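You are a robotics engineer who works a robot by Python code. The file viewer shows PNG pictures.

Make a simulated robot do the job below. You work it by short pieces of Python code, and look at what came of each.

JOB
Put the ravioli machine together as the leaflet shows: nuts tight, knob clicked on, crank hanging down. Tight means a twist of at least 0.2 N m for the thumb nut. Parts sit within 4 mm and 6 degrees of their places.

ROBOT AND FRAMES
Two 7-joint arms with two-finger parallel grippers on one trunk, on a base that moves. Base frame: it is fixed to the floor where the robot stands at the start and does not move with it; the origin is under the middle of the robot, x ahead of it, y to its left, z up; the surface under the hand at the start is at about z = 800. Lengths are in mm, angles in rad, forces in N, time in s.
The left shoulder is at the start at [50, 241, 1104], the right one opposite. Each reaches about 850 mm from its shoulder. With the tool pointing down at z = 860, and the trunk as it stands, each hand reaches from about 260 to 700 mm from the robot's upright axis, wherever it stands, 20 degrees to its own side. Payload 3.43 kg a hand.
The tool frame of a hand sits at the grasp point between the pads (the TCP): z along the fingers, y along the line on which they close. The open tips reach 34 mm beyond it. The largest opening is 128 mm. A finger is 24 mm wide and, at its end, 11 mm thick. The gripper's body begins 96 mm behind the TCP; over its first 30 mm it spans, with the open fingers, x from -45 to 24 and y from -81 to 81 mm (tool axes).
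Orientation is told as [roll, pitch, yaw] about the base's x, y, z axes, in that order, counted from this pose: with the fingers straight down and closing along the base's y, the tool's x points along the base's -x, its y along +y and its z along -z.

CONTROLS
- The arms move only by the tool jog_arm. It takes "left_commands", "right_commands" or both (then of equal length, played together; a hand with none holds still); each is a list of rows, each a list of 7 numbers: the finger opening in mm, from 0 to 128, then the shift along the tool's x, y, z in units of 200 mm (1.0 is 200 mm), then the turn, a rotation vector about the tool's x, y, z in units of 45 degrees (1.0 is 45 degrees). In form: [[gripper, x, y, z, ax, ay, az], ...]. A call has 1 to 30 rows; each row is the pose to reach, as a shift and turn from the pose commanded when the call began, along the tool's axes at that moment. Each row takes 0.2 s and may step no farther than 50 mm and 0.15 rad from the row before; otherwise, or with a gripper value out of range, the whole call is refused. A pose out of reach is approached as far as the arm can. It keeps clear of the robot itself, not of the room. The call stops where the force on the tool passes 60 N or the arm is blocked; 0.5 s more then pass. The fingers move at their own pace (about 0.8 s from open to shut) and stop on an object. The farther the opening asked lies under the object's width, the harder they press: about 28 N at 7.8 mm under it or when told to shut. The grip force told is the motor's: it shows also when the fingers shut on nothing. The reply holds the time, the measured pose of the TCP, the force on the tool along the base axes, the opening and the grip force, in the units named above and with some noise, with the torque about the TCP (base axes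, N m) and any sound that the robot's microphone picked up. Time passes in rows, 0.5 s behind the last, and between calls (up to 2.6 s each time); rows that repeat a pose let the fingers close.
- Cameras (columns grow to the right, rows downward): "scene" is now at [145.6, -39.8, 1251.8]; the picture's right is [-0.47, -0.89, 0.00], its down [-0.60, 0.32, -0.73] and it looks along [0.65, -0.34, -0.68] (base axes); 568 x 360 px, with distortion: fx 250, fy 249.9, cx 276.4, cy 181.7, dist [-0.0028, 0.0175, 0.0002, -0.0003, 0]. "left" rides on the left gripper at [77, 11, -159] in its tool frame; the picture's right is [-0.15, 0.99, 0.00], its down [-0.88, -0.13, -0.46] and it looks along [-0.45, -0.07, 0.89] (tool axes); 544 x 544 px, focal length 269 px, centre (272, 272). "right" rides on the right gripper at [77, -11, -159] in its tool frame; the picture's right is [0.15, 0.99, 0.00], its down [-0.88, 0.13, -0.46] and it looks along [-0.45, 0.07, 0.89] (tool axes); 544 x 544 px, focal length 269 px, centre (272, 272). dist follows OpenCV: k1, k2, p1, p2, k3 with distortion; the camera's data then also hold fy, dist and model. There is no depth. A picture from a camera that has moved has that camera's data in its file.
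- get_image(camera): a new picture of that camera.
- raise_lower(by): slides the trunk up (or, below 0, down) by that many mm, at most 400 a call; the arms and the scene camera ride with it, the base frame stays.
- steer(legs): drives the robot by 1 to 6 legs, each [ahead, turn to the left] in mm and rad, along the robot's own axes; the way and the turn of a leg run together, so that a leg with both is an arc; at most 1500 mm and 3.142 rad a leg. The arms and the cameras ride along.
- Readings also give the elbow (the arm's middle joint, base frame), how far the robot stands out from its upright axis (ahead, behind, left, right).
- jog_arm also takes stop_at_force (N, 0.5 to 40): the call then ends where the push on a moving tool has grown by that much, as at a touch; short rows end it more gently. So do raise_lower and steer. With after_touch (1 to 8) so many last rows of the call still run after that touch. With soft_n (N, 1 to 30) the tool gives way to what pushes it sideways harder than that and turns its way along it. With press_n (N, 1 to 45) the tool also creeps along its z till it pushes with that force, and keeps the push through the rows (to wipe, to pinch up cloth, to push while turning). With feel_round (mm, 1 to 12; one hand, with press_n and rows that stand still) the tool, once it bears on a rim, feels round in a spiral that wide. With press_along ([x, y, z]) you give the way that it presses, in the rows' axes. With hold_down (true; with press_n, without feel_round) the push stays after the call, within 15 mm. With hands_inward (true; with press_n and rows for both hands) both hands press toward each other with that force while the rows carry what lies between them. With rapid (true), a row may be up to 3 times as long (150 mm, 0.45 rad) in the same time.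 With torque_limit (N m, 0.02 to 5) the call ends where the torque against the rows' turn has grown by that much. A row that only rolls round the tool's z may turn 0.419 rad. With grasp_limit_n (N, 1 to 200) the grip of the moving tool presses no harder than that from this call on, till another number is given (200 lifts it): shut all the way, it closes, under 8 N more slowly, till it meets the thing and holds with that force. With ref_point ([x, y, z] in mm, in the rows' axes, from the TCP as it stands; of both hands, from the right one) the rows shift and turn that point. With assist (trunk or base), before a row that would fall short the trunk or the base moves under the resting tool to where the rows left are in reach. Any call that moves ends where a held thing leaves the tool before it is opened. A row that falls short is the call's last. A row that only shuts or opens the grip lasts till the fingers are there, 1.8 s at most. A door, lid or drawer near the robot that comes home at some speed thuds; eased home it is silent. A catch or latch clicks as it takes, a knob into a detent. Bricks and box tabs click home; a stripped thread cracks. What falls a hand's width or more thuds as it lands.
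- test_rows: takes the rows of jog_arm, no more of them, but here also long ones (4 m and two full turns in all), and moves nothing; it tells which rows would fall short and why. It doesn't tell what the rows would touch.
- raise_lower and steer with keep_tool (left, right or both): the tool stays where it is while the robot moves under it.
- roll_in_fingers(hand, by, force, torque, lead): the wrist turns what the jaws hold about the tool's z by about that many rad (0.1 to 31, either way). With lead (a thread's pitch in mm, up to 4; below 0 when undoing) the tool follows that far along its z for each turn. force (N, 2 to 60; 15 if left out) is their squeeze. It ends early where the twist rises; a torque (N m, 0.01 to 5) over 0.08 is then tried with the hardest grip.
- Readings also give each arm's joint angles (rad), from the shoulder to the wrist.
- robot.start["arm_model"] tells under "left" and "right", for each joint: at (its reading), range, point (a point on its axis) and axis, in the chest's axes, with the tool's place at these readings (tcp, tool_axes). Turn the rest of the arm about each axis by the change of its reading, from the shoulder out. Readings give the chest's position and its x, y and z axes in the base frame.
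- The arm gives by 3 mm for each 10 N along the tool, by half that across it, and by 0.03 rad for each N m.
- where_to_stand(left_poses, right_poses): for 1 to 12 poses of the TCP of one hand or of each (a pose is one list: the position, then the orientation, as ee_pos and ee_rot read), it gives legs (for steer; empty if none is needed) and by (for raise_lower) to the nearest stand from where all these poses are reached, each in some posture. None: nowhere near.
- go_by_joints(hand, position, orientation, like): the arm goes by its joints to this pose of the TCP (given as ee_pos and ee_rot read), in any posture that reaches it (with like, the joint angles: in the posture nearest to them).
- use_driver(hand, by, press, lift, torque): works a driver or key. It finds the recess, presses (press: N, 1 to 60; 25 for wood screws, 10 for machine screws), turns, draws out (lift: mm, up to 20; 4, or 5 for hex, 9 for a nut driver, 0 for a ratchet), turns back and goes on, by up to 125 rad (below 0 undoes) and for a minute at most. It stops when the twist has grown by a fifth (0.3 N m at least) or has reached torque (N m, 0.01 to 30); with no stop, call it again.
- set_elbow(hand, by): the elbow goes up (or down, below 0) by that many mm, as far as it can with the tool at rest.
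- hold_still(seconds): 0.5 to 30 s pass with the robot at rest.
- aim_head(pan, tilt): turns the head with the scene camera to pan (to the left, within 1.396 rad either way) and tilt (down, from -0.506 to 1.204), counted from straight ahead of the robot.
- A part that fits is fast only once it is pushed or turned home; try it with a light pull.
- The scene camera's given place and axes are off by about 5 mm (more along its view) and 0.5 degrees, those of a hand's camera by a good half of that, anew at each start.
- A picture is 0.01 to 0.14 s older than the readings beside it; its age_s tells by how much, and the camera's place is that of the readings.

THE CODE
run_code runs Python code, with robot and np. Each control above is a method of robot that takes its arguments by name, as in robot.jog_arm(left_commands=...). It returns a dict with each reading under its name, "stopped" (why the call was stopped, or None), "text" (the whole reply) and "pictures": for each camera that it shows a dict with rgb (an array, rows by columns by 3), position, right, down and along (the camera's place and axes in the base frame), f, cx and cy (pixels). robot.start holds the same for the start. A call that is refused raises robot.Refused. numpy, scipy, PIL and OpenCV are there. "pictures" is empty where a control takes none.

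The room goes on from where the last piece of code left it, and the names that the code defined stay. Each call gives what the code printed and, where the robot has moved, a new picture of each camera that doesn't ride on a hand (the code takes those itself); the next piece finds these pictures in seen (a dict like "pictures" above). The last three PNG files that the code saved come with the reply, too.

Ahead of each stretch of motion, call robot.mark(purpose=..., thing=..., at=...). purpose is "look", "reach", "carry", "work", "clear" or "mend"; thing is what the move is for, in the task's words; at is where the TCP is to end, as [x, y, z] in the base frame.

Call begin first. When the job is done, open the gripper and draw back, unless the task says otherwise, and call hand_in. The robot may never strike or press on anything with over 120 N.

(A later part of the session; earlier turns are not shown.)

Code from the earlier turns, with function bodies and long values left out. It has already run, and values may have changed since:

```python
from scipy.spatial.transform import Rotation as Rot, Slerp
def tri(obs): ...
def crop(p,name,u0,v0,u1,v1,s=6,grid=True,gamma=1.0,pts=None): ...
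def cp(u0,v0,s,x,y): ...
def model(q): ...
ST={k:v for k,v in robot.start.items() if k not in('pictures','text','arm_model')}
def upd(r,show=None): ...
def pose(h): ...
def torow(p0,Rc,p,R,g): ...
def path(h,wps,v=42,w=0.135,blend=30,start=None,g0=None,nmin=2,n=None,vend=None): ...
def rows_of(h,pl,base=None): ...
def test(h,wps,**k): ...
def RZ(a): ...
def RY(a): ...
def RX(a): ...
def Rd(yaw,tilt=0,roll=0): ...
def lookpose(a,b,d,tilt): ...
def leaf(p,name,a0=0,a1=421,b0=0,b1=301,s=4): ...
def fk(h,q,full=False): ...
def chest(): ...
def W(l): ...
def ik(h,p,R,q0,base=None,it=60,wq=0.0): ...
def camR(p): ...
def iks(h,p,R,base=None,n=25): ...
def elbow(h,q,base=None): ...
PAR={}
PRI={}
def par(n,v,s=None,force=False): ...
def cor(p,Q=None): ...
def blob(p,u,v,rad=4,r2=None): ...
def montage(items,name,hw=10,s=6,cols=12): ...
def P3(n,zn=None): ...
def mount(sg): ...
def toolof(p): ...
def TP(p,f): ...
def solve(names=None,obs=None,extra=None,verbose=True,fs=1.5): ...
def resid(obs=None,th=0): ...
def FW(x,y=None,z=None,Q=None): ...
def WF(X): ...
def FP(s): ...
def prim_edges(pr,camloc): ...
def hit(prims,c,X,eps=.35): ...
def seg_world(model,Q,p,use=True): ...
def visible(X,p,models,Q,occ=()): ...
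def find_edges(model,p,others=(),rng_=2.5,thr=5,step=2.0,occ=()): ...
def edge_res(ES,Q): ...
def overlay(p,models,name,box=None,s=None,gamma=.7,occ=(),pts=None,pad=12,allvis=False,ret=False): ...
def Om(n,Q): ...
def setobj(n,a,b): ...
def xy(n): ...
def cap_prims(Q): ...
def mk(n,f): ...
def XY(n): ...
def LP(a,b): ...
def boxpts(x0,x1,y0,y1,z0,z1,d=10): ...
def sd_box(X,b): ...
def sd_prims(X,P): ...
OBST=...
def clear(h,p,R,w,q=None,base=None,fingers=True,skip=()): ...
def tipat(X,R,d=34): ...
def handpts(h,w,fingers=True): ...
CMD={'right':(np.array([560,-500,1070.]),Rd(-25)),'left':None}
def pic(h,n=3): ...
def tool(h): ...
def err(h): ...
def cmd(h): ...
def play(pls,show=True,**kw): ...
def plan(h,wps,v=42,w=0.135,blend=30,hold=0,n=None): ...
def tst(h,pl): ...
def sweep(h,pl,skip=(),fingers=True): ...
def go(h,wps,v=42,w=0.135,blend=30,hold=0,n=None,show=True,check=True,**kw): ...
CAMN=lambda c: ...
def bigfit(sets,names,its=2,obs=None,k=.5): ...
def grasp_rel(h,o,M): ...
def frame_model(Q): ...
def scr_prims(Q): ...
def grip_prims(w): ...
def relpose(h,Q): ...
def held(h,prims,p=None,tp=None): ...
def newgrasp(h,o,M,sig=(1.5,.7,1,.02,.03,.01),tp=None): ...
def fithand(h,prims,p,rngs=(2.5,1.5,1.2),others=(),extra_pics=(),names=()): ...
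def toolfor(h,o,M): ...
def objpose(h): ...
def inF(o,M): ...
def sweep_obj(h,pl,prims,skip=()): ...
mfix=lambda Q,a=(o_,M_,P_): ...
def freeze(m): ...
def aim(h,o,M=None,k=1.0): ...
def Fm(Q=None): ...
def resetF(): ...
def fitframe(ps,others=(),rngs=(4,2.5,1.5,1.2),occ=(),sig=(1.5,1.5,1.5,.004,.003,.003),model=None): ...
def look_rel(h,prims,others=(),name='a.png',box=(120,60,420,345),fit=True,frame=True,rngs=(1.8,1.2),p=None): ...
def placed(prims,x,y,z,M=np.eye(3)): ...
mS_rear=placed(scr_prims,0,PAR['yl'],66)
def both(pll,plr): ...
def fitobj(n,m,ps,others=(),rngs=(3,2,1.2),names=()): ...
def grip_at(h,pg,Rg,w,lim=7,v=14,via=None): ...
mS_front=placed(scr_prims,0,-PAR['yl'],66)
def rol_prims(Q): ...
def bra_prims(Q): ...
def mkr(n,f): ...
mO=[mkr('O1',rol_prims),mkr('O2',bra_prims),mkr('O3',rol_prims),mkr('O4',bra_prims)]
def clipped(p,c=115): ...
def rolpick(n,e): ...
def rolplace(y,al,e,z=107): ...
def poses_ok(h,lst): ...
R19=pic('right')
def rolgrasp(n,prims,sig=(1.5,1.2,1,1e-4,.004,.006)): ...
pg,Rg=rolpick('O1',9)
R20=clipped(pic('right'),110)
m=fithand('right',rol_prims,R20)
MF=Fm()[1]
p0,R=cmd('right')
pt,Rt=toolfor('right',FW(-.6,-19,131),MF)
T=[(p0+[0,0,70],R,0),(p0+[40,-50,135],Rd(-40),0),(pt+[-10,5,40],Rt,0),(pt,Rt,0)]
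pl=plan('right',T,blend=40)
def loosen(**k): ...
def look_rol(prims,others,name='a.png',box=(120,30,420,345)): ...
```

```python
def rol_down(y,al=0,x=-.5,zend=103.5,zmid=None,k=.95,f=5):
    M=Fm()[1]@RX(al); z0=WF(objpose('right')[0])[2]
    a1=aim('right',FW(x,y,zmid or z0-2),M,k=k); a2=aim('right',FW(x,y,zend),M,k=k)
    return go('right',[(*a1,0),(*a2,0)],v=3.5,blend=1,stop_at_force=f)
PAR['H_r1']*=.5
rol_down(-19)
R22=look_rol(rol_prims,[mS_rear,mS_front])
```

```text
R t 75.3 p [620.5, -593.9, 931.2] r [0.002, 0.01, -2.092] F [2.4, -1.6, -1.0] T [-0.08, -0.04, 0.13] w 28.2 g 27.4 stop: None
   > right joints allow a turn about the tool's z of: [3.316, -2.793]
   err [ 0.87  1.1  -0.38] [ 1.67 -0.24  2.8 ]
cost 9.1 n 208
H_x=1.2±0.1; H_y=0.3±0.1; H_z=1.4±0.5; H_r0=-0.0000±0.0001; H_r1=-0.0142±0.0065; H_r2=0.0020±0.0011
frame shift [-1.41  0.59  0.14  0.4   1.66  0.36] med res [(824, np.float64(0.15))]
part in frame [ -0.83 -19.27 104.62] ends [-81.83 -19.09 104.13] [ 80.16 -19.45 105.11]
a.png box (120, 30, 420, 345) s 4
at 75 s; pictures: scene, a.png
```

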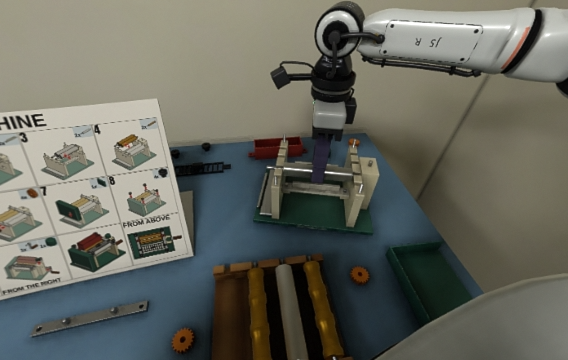

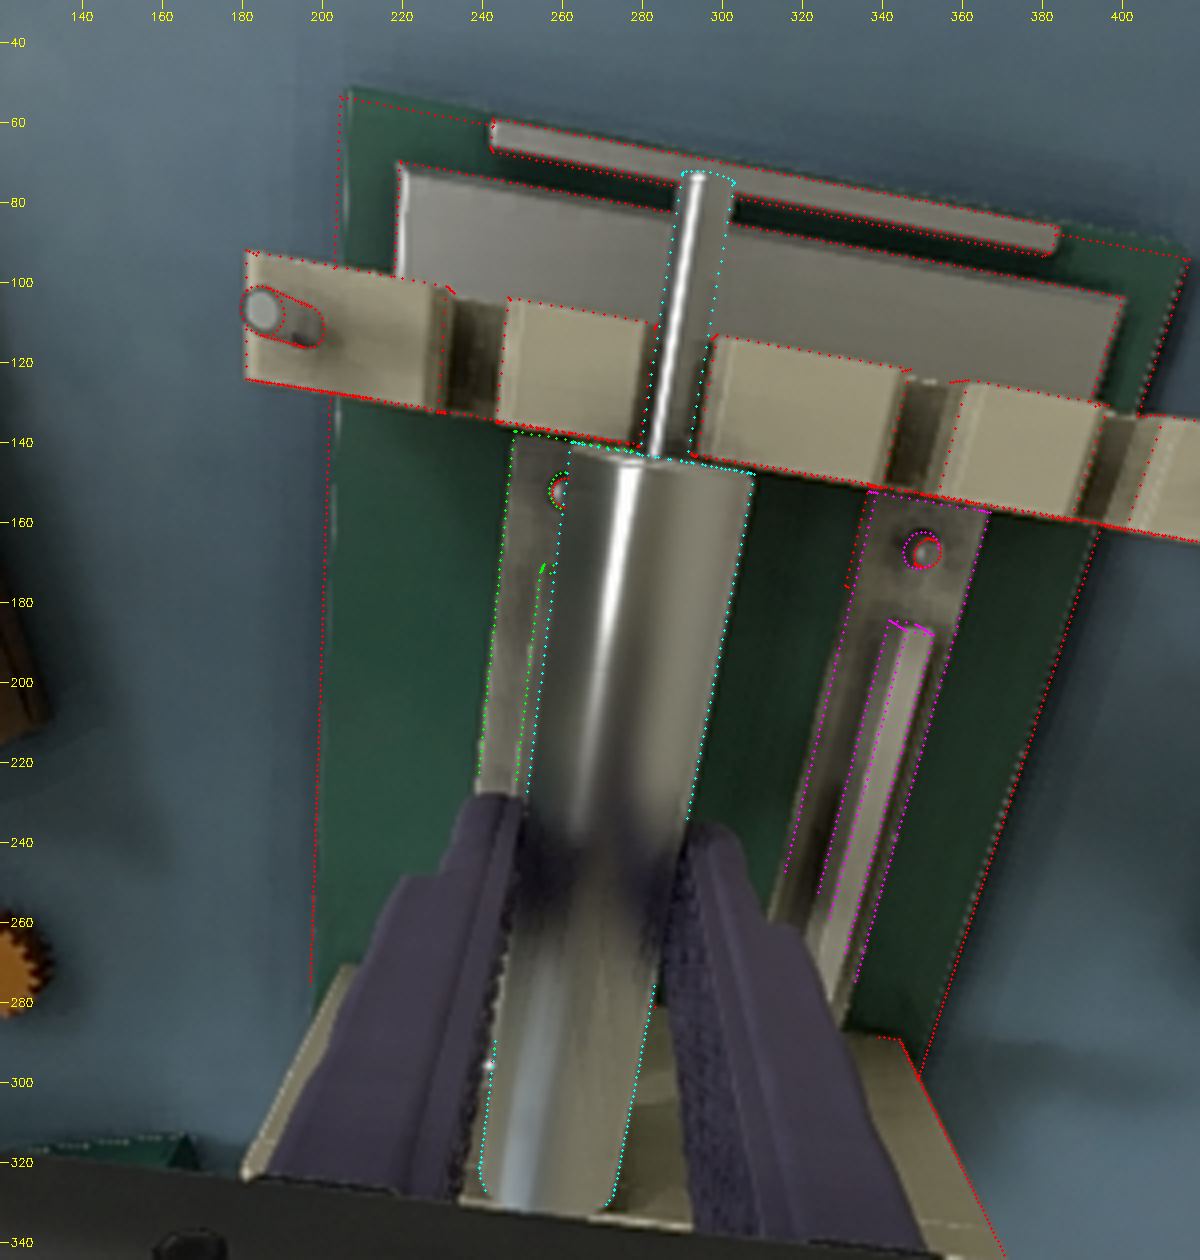

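```python
p0,R=cmd('right'); p0=p0-[0,0,1]
robot.mark(purpose='clear',thing='steel roller',at=list(p0+[0,0,60]))
play({'right':[(p0,R,0),(p0,R,38)]})
par('oz',104,2)
def placed_rol(prims,y,n):
    par(n+'x',0,1.5); par(n+'y',y,.5)
    def m(Q):
        o,MF=Fm(Q); return o+MF@np.array([Q[n+'x'],Q[n+'y'],Q['oz']]),MF,prims(Q)
    return m
mR2=placed_rol(rol_prims,-19,'r2'); R23=pic('right')
pg,Rg=rolpick('O3',5.5)
robot.mark(purpose='reach',thing='second steel roller',at=list(pg))
T=[(p0+[0,0,65],R,38),(pg+[35,-25,115],Rd(-35),38),(pg+[0,0,35],Rg,38)]
pl=plan('right',T,blend=40); print(len(pl),sweep('right',pl))
go('right',T,blend=40)
R24=pic('right'); fitobj('O3',mO[2],[clipped(R24,110)],others=[mO[1],mO[3]],rngs=(2.5,1.5,1.2)); overlay(R24,mO[1:],'a.png',box=(150,60,400,345))
overlay(R23,[frame_model,mR2],'b.png',box=(120,30,420,345))
```

```text
R t 76.5 p [621.4, -593.1, 929.8] r [0.002, 0.01, -2.092] F [-0.4, -0.5, -0.4] T [0.0, -0.03, 0.02] w 38.2 g 0.1 stop: None
   > right joints allow a turn about the tool's z of: [3.316, -2.793]
   err [1.16 1.45 0.2 ] [ 0.12 -1.36  3.01]
17 {'leaflet': 180.9, 'lstand': 189.6, 'frame': 47.6, 'wall': 239.9, 'table': 59.3}
R t 80.3 p [416.9, -438.9, 893.6] r [0.003, -0.003, -0.255] F [0.4, 0.3, 0.2] T [0.0, 0.02, -0.02] w 38.2 g 0.1 stop: None
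   > right joints allow a turn about the tool's z of: [4.189, -1.92]
   err [1.26 0.59 0.17] [ 2.12 -4.68  0.44]
cost 13.2 n 255
O3_x=417.5±0.1; O3_y=-438.9±0.1; O3_yaw=-0.2548±0.0010
a.png box (150, 60, 400, 345) s 4
b.png box (120, 30, 420, 345) s 4
at 80 s; pictures: scene, a.png, b.png
```

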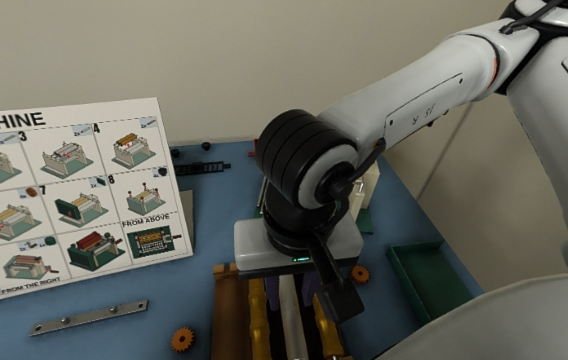

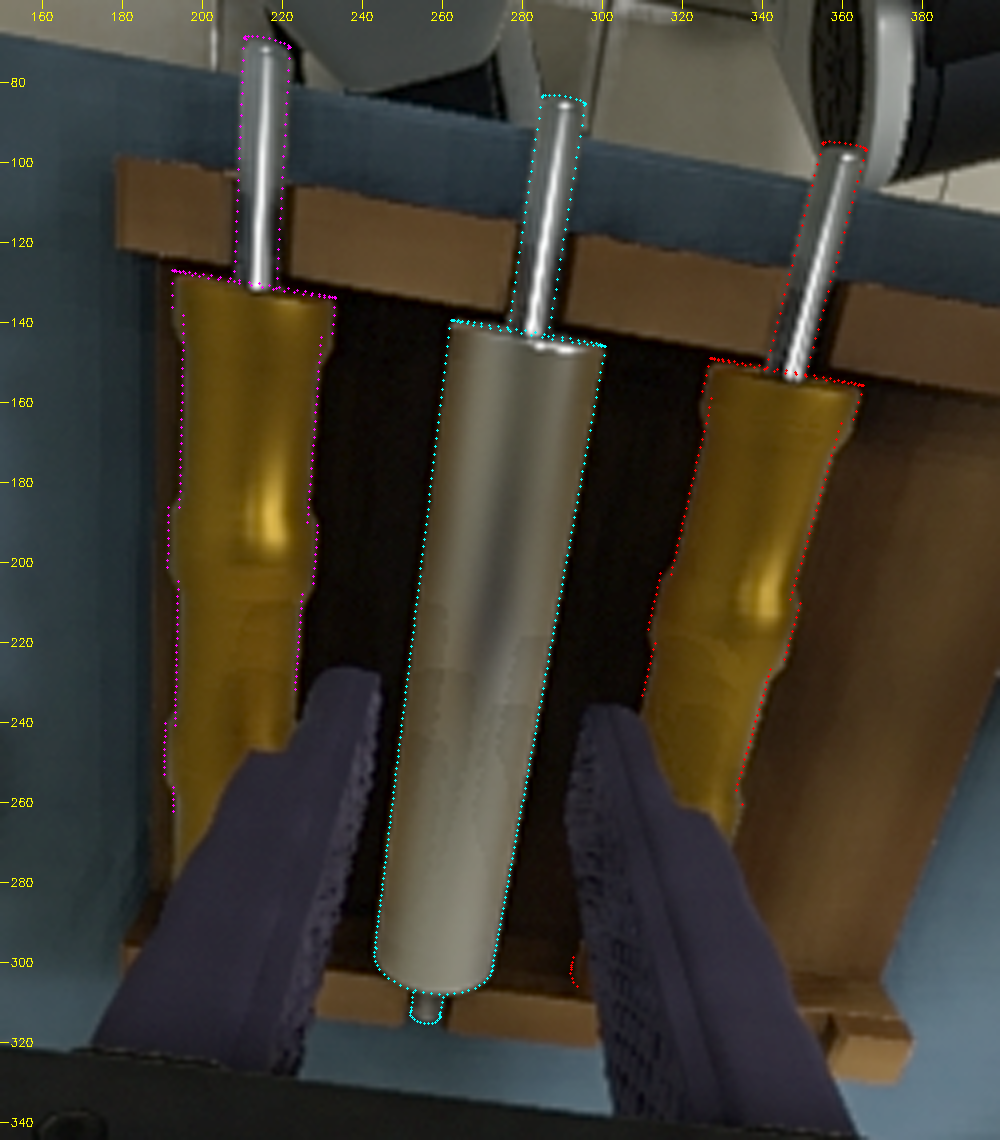

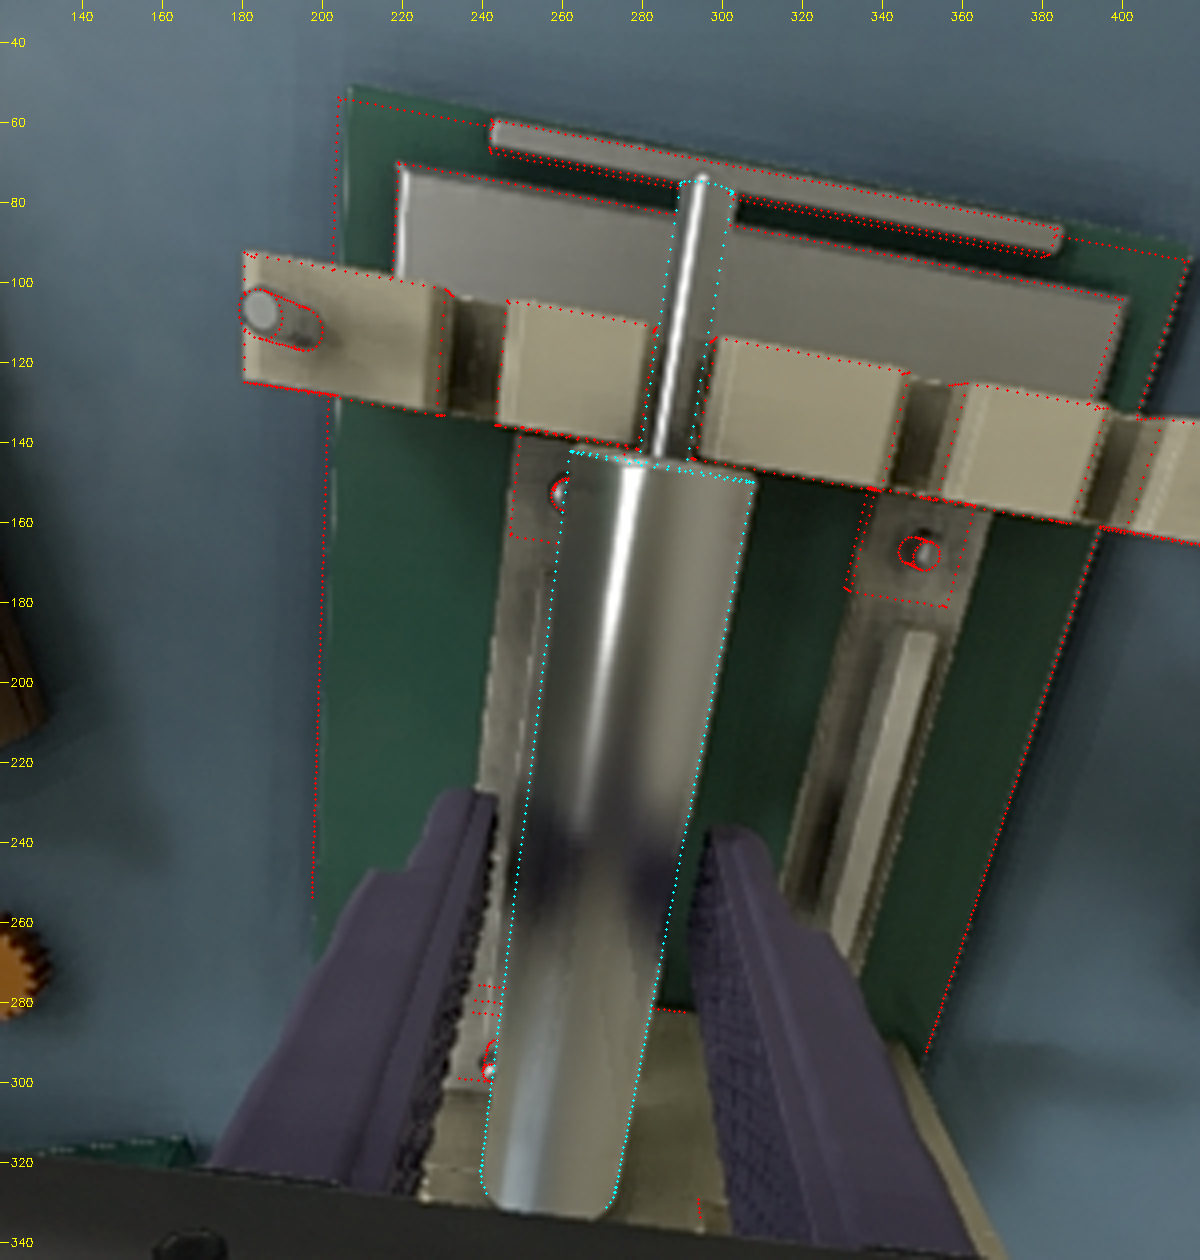

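```python
pg,Rg=rolpick('O3',5.5)
grip_at('right',pg,Rg,38,lim=20,v=16)
rolgrasp('O3',rol_prims); R25=clipped(pic('right'),110); m=fithand('right',rol_prims,R25); print(relpose('right',PAR)[0])
assert 26<ST['right_width']<31
resetF(); MF=Fm()[1]; p0,R=cmd('right')
OBST['r2']=mR2
pt,Rt=toolfor('right',FW(0,-49.6,130),MF@RX(47))
T=[(p0+[0,0,70],R,0),(p0+[45,-40,130],Rd(-45),0),(pt+[-10,5,42],Rt,0),(pt,Rt,0)]
pl=plan('right',T,blend=40); print(len(pl),sweep('right',pl),sweep_obj('right',pl[:-2],rol_prims),tst('right',pl))
```

```text
R t 82.9 p [417.6, -439.6, 858.3] r [0.003, -0.004, -0.249] F [-0.6, -1.5, -0.5] T [-0.02, -0.02, 0.0] w 28.4 g 17.3 stop: None
   > right joints allow a turn about the tool's z of: [4.014, -1.92]
   err [ 1.06  0.25 -0.89] [ 0.99 -3.74  2.53]
cost 10.9 n 230
H_x=0.8±0.1; H_y=0.2±0.1; H_z=0.6±0.4; H_r0=-0.0000±0.0001; H_r1=0.0014±0.0032; H_r2=0.0016±0.0009
[ 0.84  0.2  29.09]
20 {'leaflet': 187.0, 'lstand': 198.3, 'frame': 60.2, 'wall': 299.2, 'table': 34.7, 'r2': 20.5} {'leaflet': 145.9, 'lstand': 167.2, 'frame': 21.1, 'wall': 317.5, 'table': 24.8, 'r2': 45.2} every row is in reach
at 83 s; pictures: scene
```

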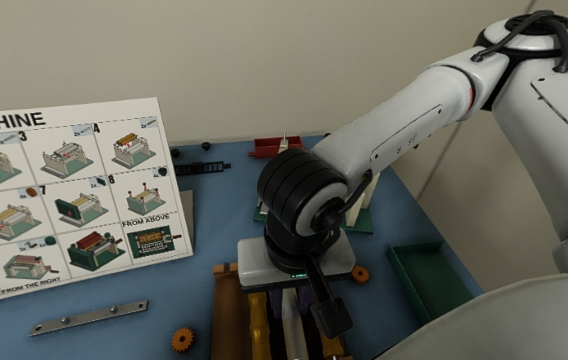

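```python
robot.mark(purpose='carry',thing='second steel roller',at=list(pt-[0,0,26]))
go('right',T,blend=40,grasp_limit_n=22)
loosen(H_r1=.012,H_x=2)
R26=look_rol(rol_prims,[mR2,mS_rear,mS_front])
```

```text
R t 87.3 p [577.8, -566.8, 948.5] r [0.82, -0.001, -2.091] F [0.8, -0.7, -2.1] T [0.04, 0.03, -0.02] w 28.4 g 17.0 stop: None
   > right joints allow a turn about the tool's z of: [2.618, -3.84]
   err [ 1.99  1.68 -1.57] [ 2.94 -3.38  2.2 ]
cost 10.8 n 224
H_x=1.1±0.1; H_y=0.2±0.1; H_z=0.5±0.5; H_r0=-0.0000±0.0001; H_r1=-0.0003±0.0060; H_r2=0.0025±0.0010
frame shift [ 0.01  1.17  0.03 -1.49 -0.41  1.48] med res [(644, np.float64(0.26))]
part in frame [ -1.76 -48.17 128.48] ends [-82.76 -48.31 128.66] [ 79.24 -48.02 128.29]
a.png box (120, 30, 420, 345) s 4
at 87 s; pictures: scene, a.png
```

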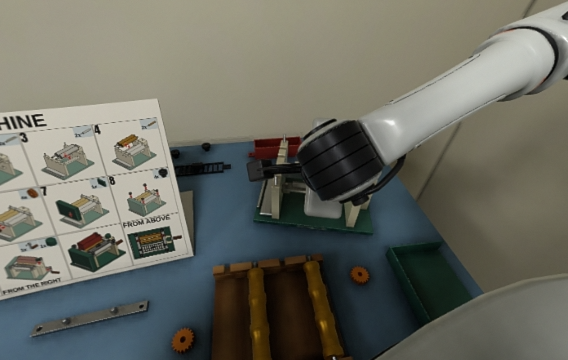

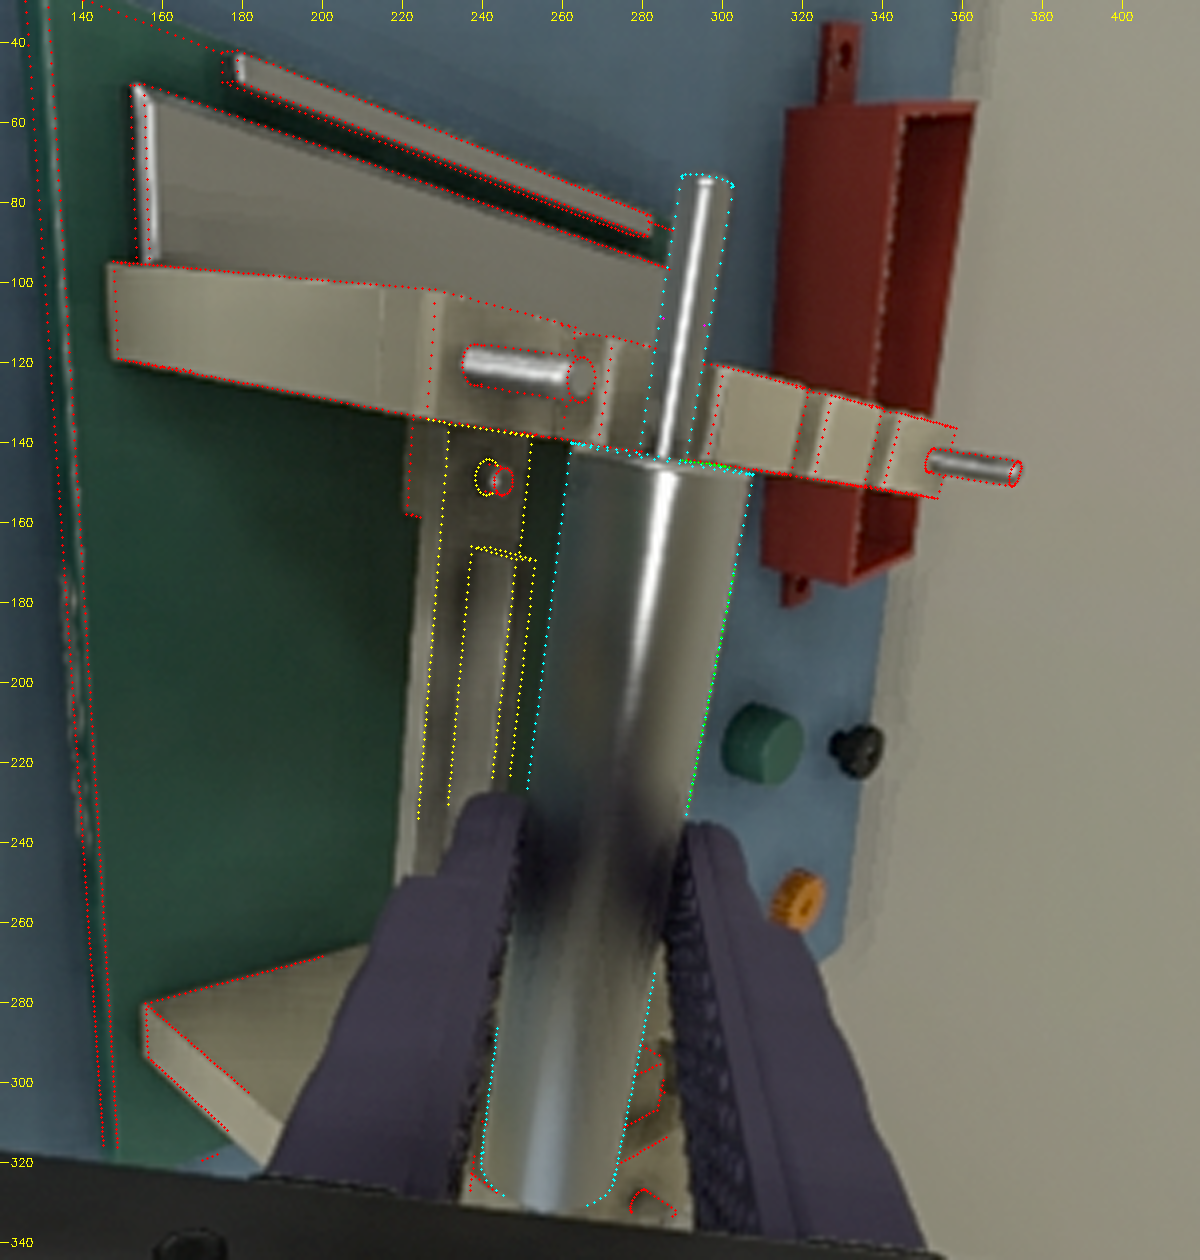

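```python
rol_down(-49.6,al=47,x=-.3,zend=103)
R27=look_rol(rol_prims,[mR2,mS_rear,mS_front])
```

```text
R t 89.6 p [576.4, -569.6, 924.7] r [0.822, -0.005, -2.091] F [0.1, -0.9, -0.9] T [-0.16, 0.09, 0.08] w 28.4 g 17.2 stop: None
   > right joints allow a turn about the tool's z of: [2.618, -3.84]
   err [ 1.19  0.58 -0.73] [-1.32 -5.37  5.94]
cost 8.0 n 204
H_x=1.3±0.1; H_y=0.2±0.1; H_z=0.7±0.4; H_r0=-0.0000±0.0001; H_r1=-0.0077±0.0056; H_r2=0.0020±0.0010
frame shift [-0.15  0.62 -1.42  1.91  5.99 -1.04] med res [(648, np.float64(0.25))]
part in frame [ -0.08 -49.66 105.47] ends [-81.07 -49.29 105.04] [ 80.92 -50.03 105.91]
a.png box (120, 30, 420, 345) s 4
at 90 s; pictures: scene, a.png
```

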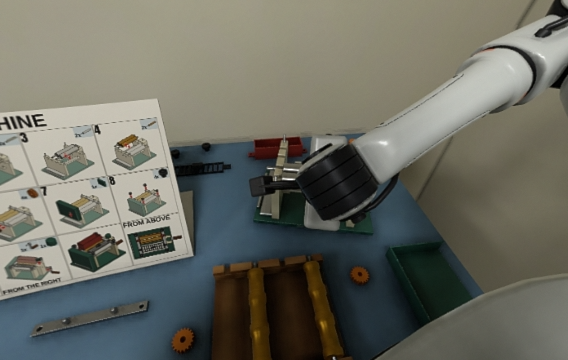

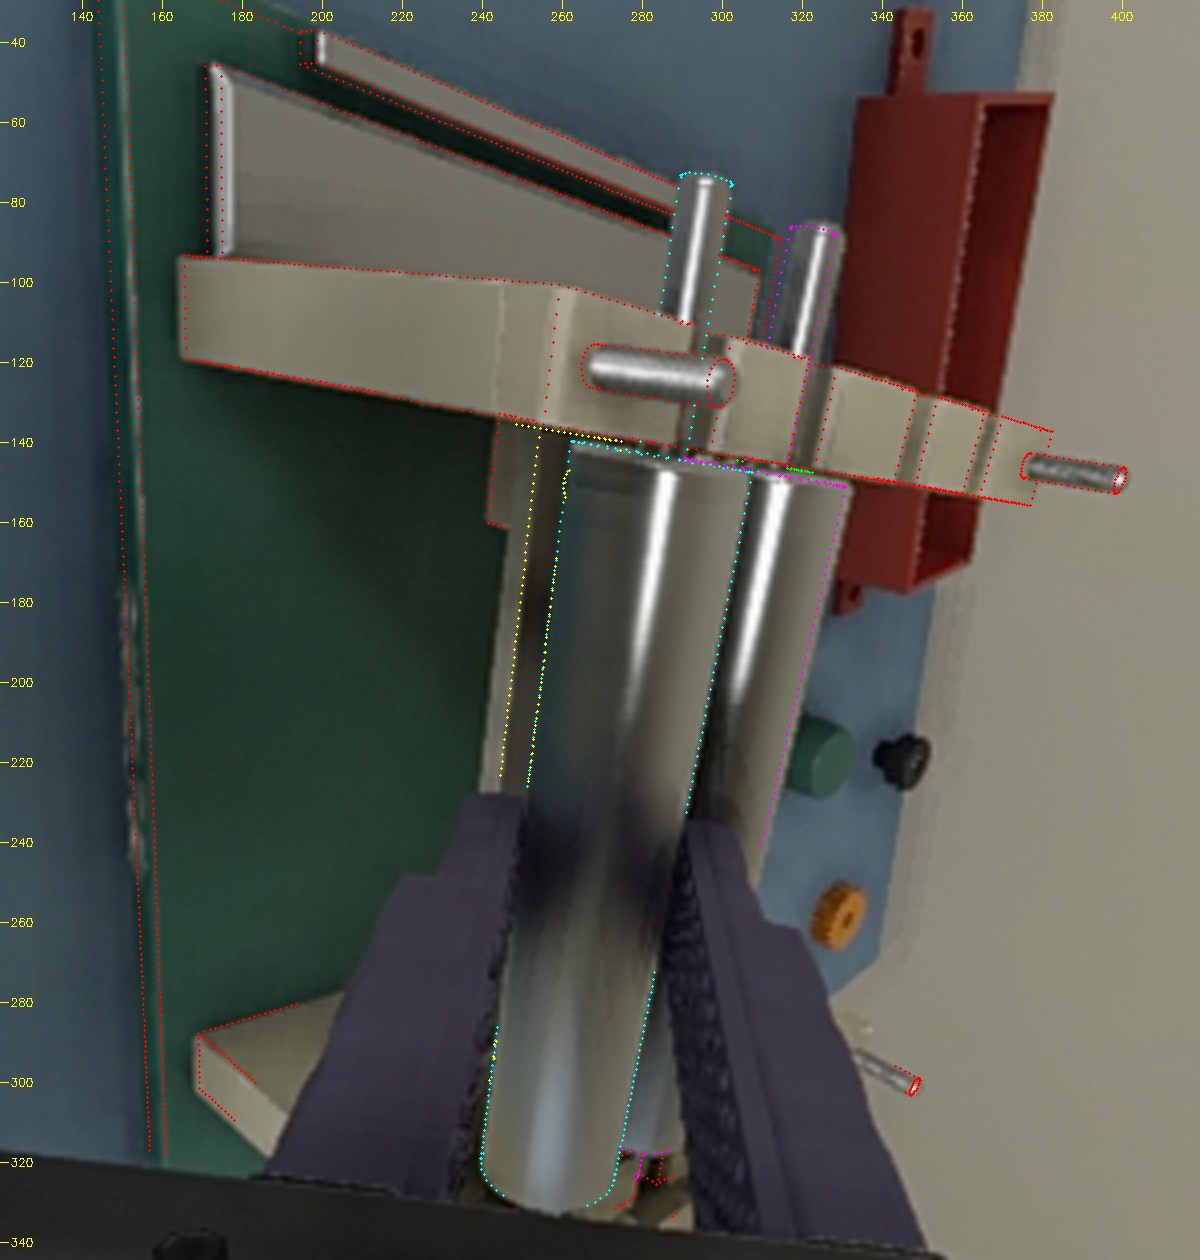

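```python
PAR['oz']=105.5; mR1=placed_rol(rol_prims,-49.6,'r1'); OBST['r1']=mR1
p0,R=cmd('right')
robot.mark(purpose='clear',thing='second steel roller',at=list(p0-R[:,2]*45))
play({'right':[(p0,R,37)]})
R28=pic('right'); resetF()
pg,Rg=rolpick('O2',5.5)
robot.mark(purpose='reach',thing='brass roller',at=list(pg))
T=[(p0-R[:,2]*45,R,37),(pg+[35,-35,115],Rd(-45,0,10),38),(pg+[0,0,35],Rg,38)]
pl=plan('right',T,blend=30); print(len(pl),sweep('right',pl))
go('right',T,blend=30)
R29=pic('right'); fitobj('O2',mO[1],[clipped(R29,110)],rngs=(2.5,1.5,1.2)); overlay(R29,[mO[1],mO[3]],'a.png',box=(100,60,400,345))
fitframe([R28],[mR1,mR2,mS_front]); overlay(R28,[frame_model,mR1,mR2],'b.png',box=(120,30,420,345))
```

```text
R t 90.4 p [575.7, -568.1, 922.8] r [0.814, -0.005, -2.092] F [0.4, -0.2, 0.1] T [-0.01, 0.01, -0.01] w 37.4 g 0.0 stop: None
   > right joints allow a turn about the tool's z of: [2.618, -3.84]
   err [ 0.4  -0.32 -0.59] [0.87 4.47 2.78]
18 {'leaflet': 157.5, 'lstand': 157.4, 'frame': 49.1, 'wall': 323.2, 'table': 59.3, 'r2': 13.3, 'r1': 2.8}
Traceback (most recent call last):
  File "code61", line 11, in <module>
    go('right',T,blend=30)
    ~~^^^^^^^^^^^^^^^^^^^^
  File "code27", line 53, in go
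    if 'every row is in reach' not in t: raise RuntimeError(t)
                                         ^^^^^^^^^^^^^^^^^^^^^
RuntimeError: right hand would fall short: row 2, 3, 4, 5, 6, 7, 8, 9, 10, 11, 12 (row 2: joint 4 at its end (1 is at the shoulder); short by 19.0 mm and 0.0 rad; another posture of the arm reaches the last pose; with assist the robot looks for a place from which the rows are in reach)
at 90 s; pictures: scene
```

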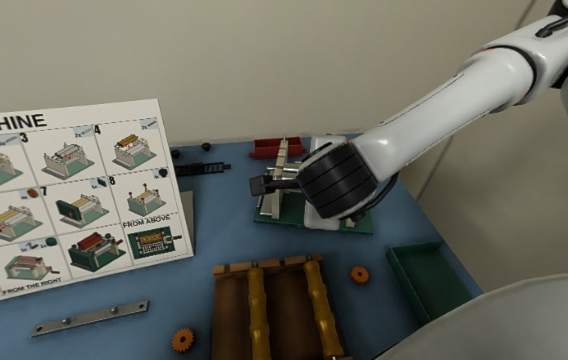

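```python
MF=Fm()[1]
def about(p,R,X,al,d=(0,0,0)):
    A=Rot.from_rotvec(MF[:,0]*np.radians(al)).as_matrix(); return X+A@(p-X)+np.array(d),A@R
X=FW(0,-49.6,105.5)
w1=about(p0-R[:,2]*17,R,X,-3); w2=about(p0-R[:,2]*45,R,X,-22)
T=[(*w1,37),(*w2,37),(pg+[45,-25,120],Rd(-45,0,0),38),(pg+[0,0,35],Rg,38)]
pl=plan('right',T,blend=15); print(len(pl),sweep('right',pl),tst('right',pl))
print(sweep('right',plan('right',T[:2],blend=15,n=20)))
```

```text
19 {'leaflet': 157.1, 'lstand': 156.8, 'frame': 41.6, 'wall': 304.1, 'table': 59.3, 'r2': 12.5, 'r1': 2.9} every row is in reach
{'leaflet': 179.8, 'lstand': 223.4, 'frame': 48.4, 'wall': 303.3, 'table': 79.6, 'r2': 4.5, 'r1': 1.9}
at 90 s; pictures: scene
```

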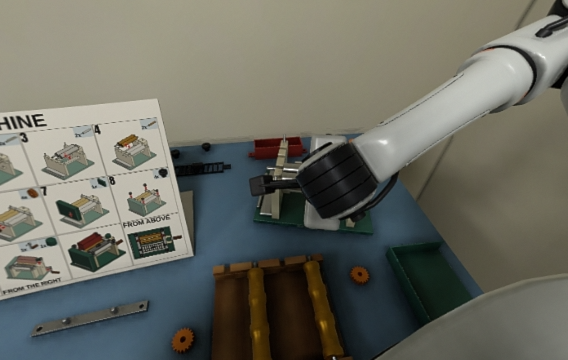

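```python
go('right',T,blend=15)
R29=pic('right'); fitobj('O2',mO[1],[clipped(R29,110)],rngs=(2.5,1.5,1.2)); overlay(R29,[mO[1],mO[3]],'a.png',box=(100,60,400,345))
fitframe([R28],[mR1,mR2,mS_front]); overlay(R28,[frame_model,mR1,mR2],'b.png',box=(120,30,420,345))
```

```text
R t 94.7 p [429.8, -391.4, 893.8] r [0.0, 0.001, -0.256] F [1.0, 0.4, -0.4] T [-0.02, -0.04, 0.01] w 37.4 g 0.1 stop: None
   > right joints allow a turn about the tool's z of: [4.887, -1.92]
   err [ 0.17 -0.78 -0.25] [0.94 2.13 2.57]
cost 6.9 n 128
O2_x=429.2±0.1; O2_y=-390.8±0.1; O2_yaw=-0.2539±0.0016
a.png box (100, 60, 400, 345) s 4
frame shift [-0.8  -0.6  -0.75 -0.08  5.32 -1.89] med res [(643, np.float64(0.2))]
b.png box (120, 30, 420, 345) s 4
at 95 s; pictures: scene, a.png, b.png
```

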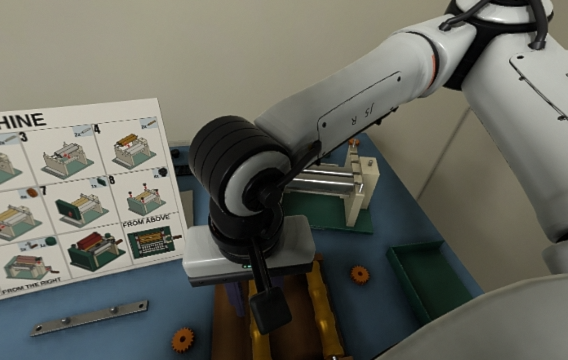

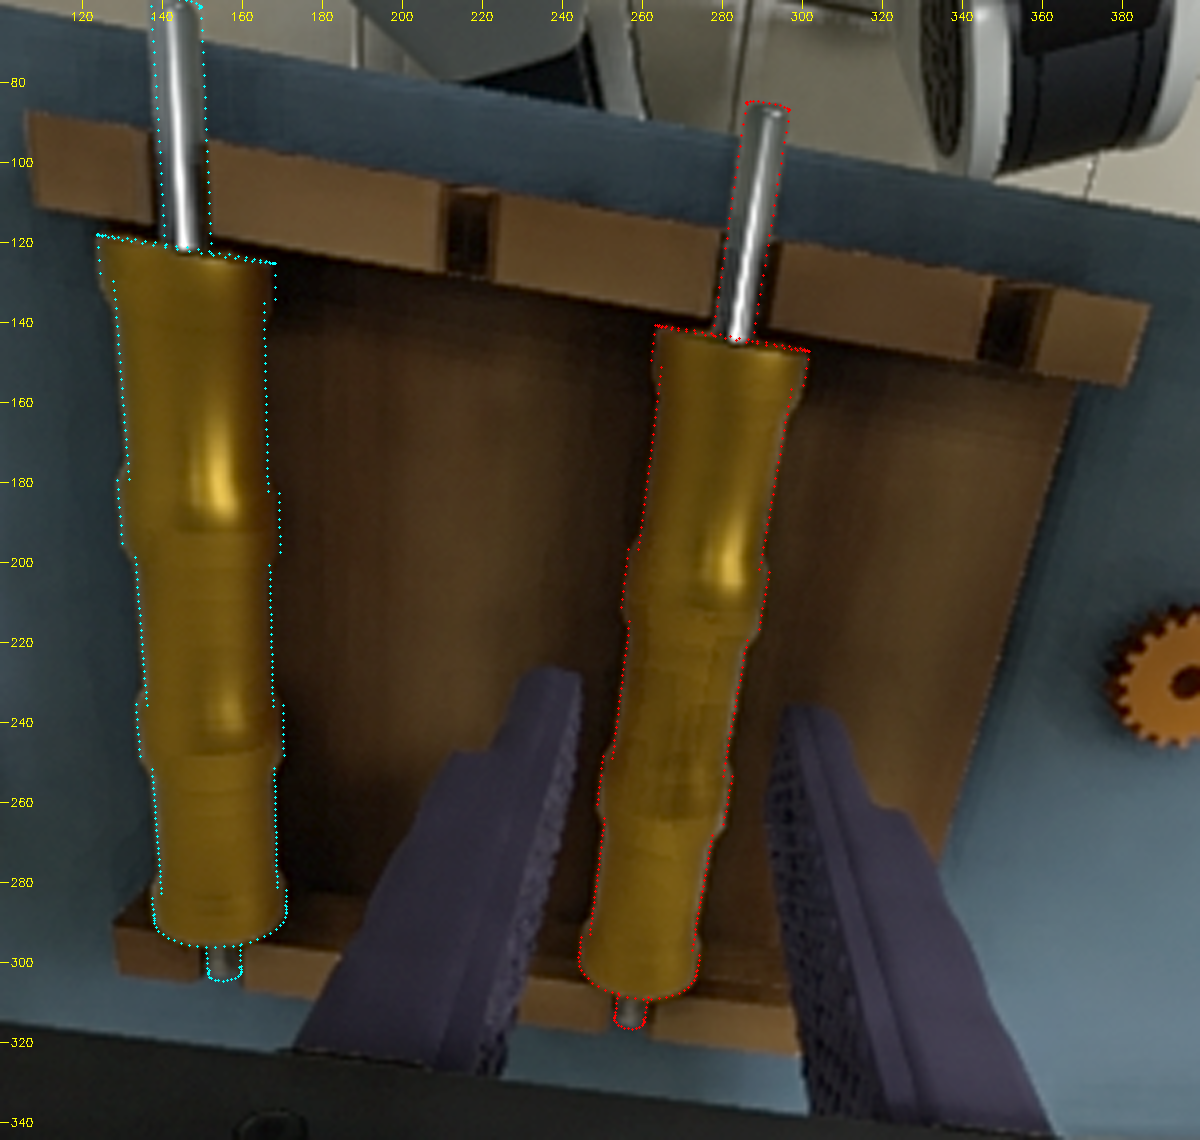

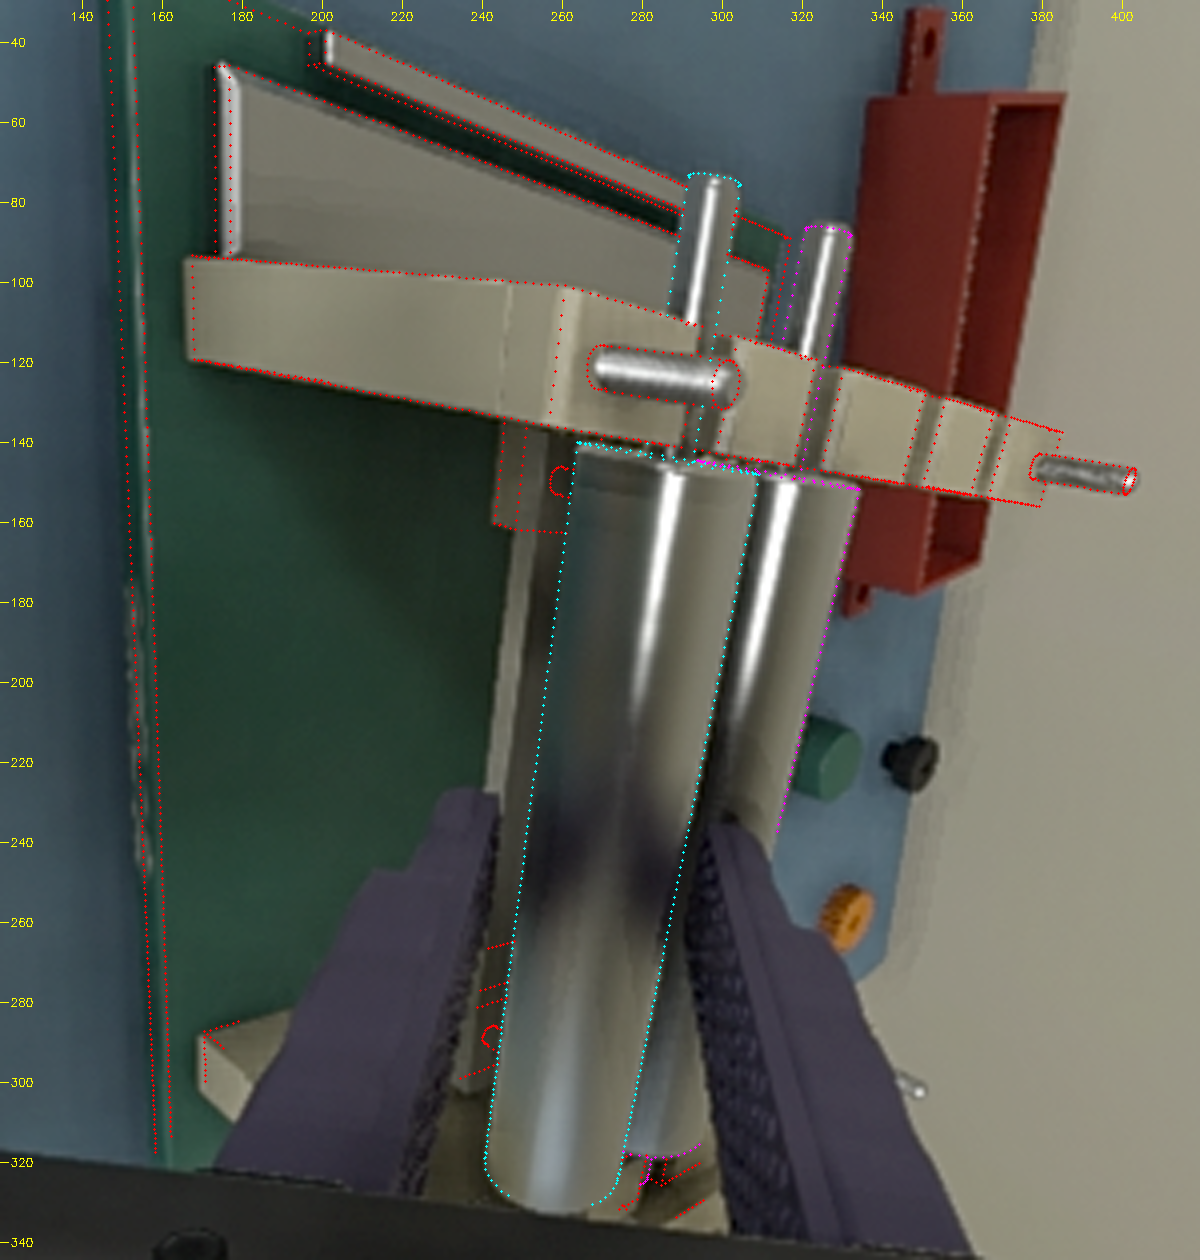

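```python
par('bW',13,.5)
def bra_prims(Q):
    g=Q; R_=g['bR']; W_=g['bW']; return [('c',0,0,0,12.4,-g['oL']+1,g['oL']-1,'no'),('c',0,0,0,R_,-g['oL'],-g['oL']+7,'notop'),('c',0,0,0,R_,g['oL']-7,g['oL'],'nobot'),('c',0,0,0,R_,-28,-18,'nobot notop'),('c',0,0,0,R_,18,28,'nobot notop'),
      ('c',0,0,0,W_,-58,-34,'nobot notop'),('c',0,0,0,W_,-12,12,'nobot notop'),('c',0,0,0,W_,34,58,'nobot notop')]+rol_prims(Q)[1:]
mO[1]=mkr('O2',bra_prims);mO[3]=mkr('O4',bra_prims)
fitobj('O2',mO[1],[clipped(R29,110)],rngs=(1.5,1.2),names=['bW','bR'])
pg,Rg=rolpick('O2',5.5)
grip_at('right',pg,Rg,38,lim=22,v=16)
rolgrasp('O2',bra_prims); R30=clipped(pic('right'),110); m=fithand('right',bra_prims,R30); print(relpose('right',PAR)[0])
resetF(); MF=Fm()[1]; p0,R=cmd('right')
for al in(-36,-33,-30):
    pt,Rt=toolfor('right',FW(-.5,19,131),MF@RX(al))
    T=[(p0+[0,0,70],R,0),(p0+[45,-50,135],Rd(-40),0),(pt+[-45,25,42],Rot.from_rotvec(MF[:,0]*np.radians(12)).as_matrix()@Rt,0),(pt,Rt,0)]
    pl=plan('right',T,blend=30); print(al,len(pl),sweep('right',pl),sweep_obj('right',pl[:-2],bra_prims),tst('right',pl))
```

```text
cost 7.6 n 204
O2_x=429.2±0.1; O2_y=-390.8±0.1; O2_yaw=-0.2542±0.0012; bW=12.7±0.1; bR=14.7±0.1
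R t 96.6 p [428.9, -391.3, 859.3] r [-0.002, 0.003, -0.25] F [-0.2, 0.6, -0.5] T [0.04, 0.0, 0.02] w 28.1 g 22.4 stop: None
   > right joints allow a turn about the tool's z of: [4.014, -1.92]
   err [-0.23 -0.18 -0.69] [-1.1   4.21  2.93]
cost 9.0 n 199
H_x=-0.5±0.1; H_y=0.2±0.1; H_z=0.4±0.5; H_r0=-0.0000±0.0001; H_r1=0.0017±0.0034; H_r2=0.0025±0.0011
[-0.47  0.16 28.87]
-36 19 {'leaflet': 162.7, 'lstand': 163.0, 'frame': 55.5, 'wall': 64.7, 'table': 34.9, 'r2': 23.4, 'r1': 40.2} {'leaflet': 123.5, 'lstand': 123.5, 'frame': 24.2, 'wall': 269.5, 'table': 25.3, 'r2': 21.5, 'r1': 29.6} every row is in reach
-33 19 {'leaflet': 162.7, 'lstand': 163.0, 'frame': 55.4, 'wall': 76.2, 'table': 34.9, 'r2': 22.8, 'r1': 40.9} {'leaflet': 123.5, 'lstand': 123.5, 'frame': 24.4, 'wall': 269.2, 'table': 25.2, 'r2': 21.7, 'r1': 30.4} every row is in reach
-30 19 {'leaflet': 162.7, 'lstand': 163.0, 'frame': 55.3, 'wall': 88.1, 'table': 34.8, 'r2': 22.3, 'r1': 41.8} {'leaflet': 123.5, 'lstand': 123.4, 'frame': 24.3, 'wall': 269.0, 'table': 25.2, 'r2': 22.0, 'r1': 31.2} every row is in reach
at 97 s; pictures: scene
```

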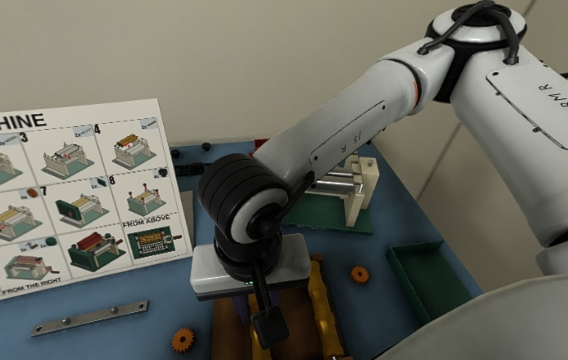

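```python
al=-35
pt,Rt=toolfor('right',FW(0,19,131),MF@RX(al))
T=[(p0+[0,0,70],R,0),(p0+[45,-50,135],Rd(-40),0),(pt+[-45,25,42],Rot.from_rotvec(MF[:,0]*np.radians(12)).as_matrix()@Rt,0),(pt,Rt,0)]
robot.mark(purpose='carry',thing='brass roller',at=list(pt-[0,0,26]))
go('right',T,blend=30)
loosen(H_r1=.012,H_x=2)
R31=look_rol(bra_prims,[mR2,mR1,mS_rear,mS_front])
```

```text
R t 101.0 p [669.7, -619.2, 954.1] r [-0.608, -0.005, -2.092] F [0.2, 0.2, -2.8] T [-0.02, -0.06, -0.01] w 28.1 g 22.2 stop: None
   > right joints allow a turn about the tool's z of: [4.014, -2.094]
   err [ 1.49  2.29 -0.79] [-6.32  0.37 -1.18]
cost 20.0 n 202
H_x=0.3±0.1; H_y=0.1±0.1; H_z=1.5±0.5; H_r0=-0.0000±0.0001; H_r1=-0.0117±0.0063; H_r2=0.0052±0.0013
frame shift [0.7  0.23 0.84 0.66 3.05 1.66] med res [(784, np.float64(0.35))]
part in frame [ -2.9   18.16 128.39] ends [-83.88  17.86 126.79] [ 78.08  18.45 130.  ]
a.png box (120, 30, 420, 345) s 4
at 101 s; pictures: scene, a.png
```

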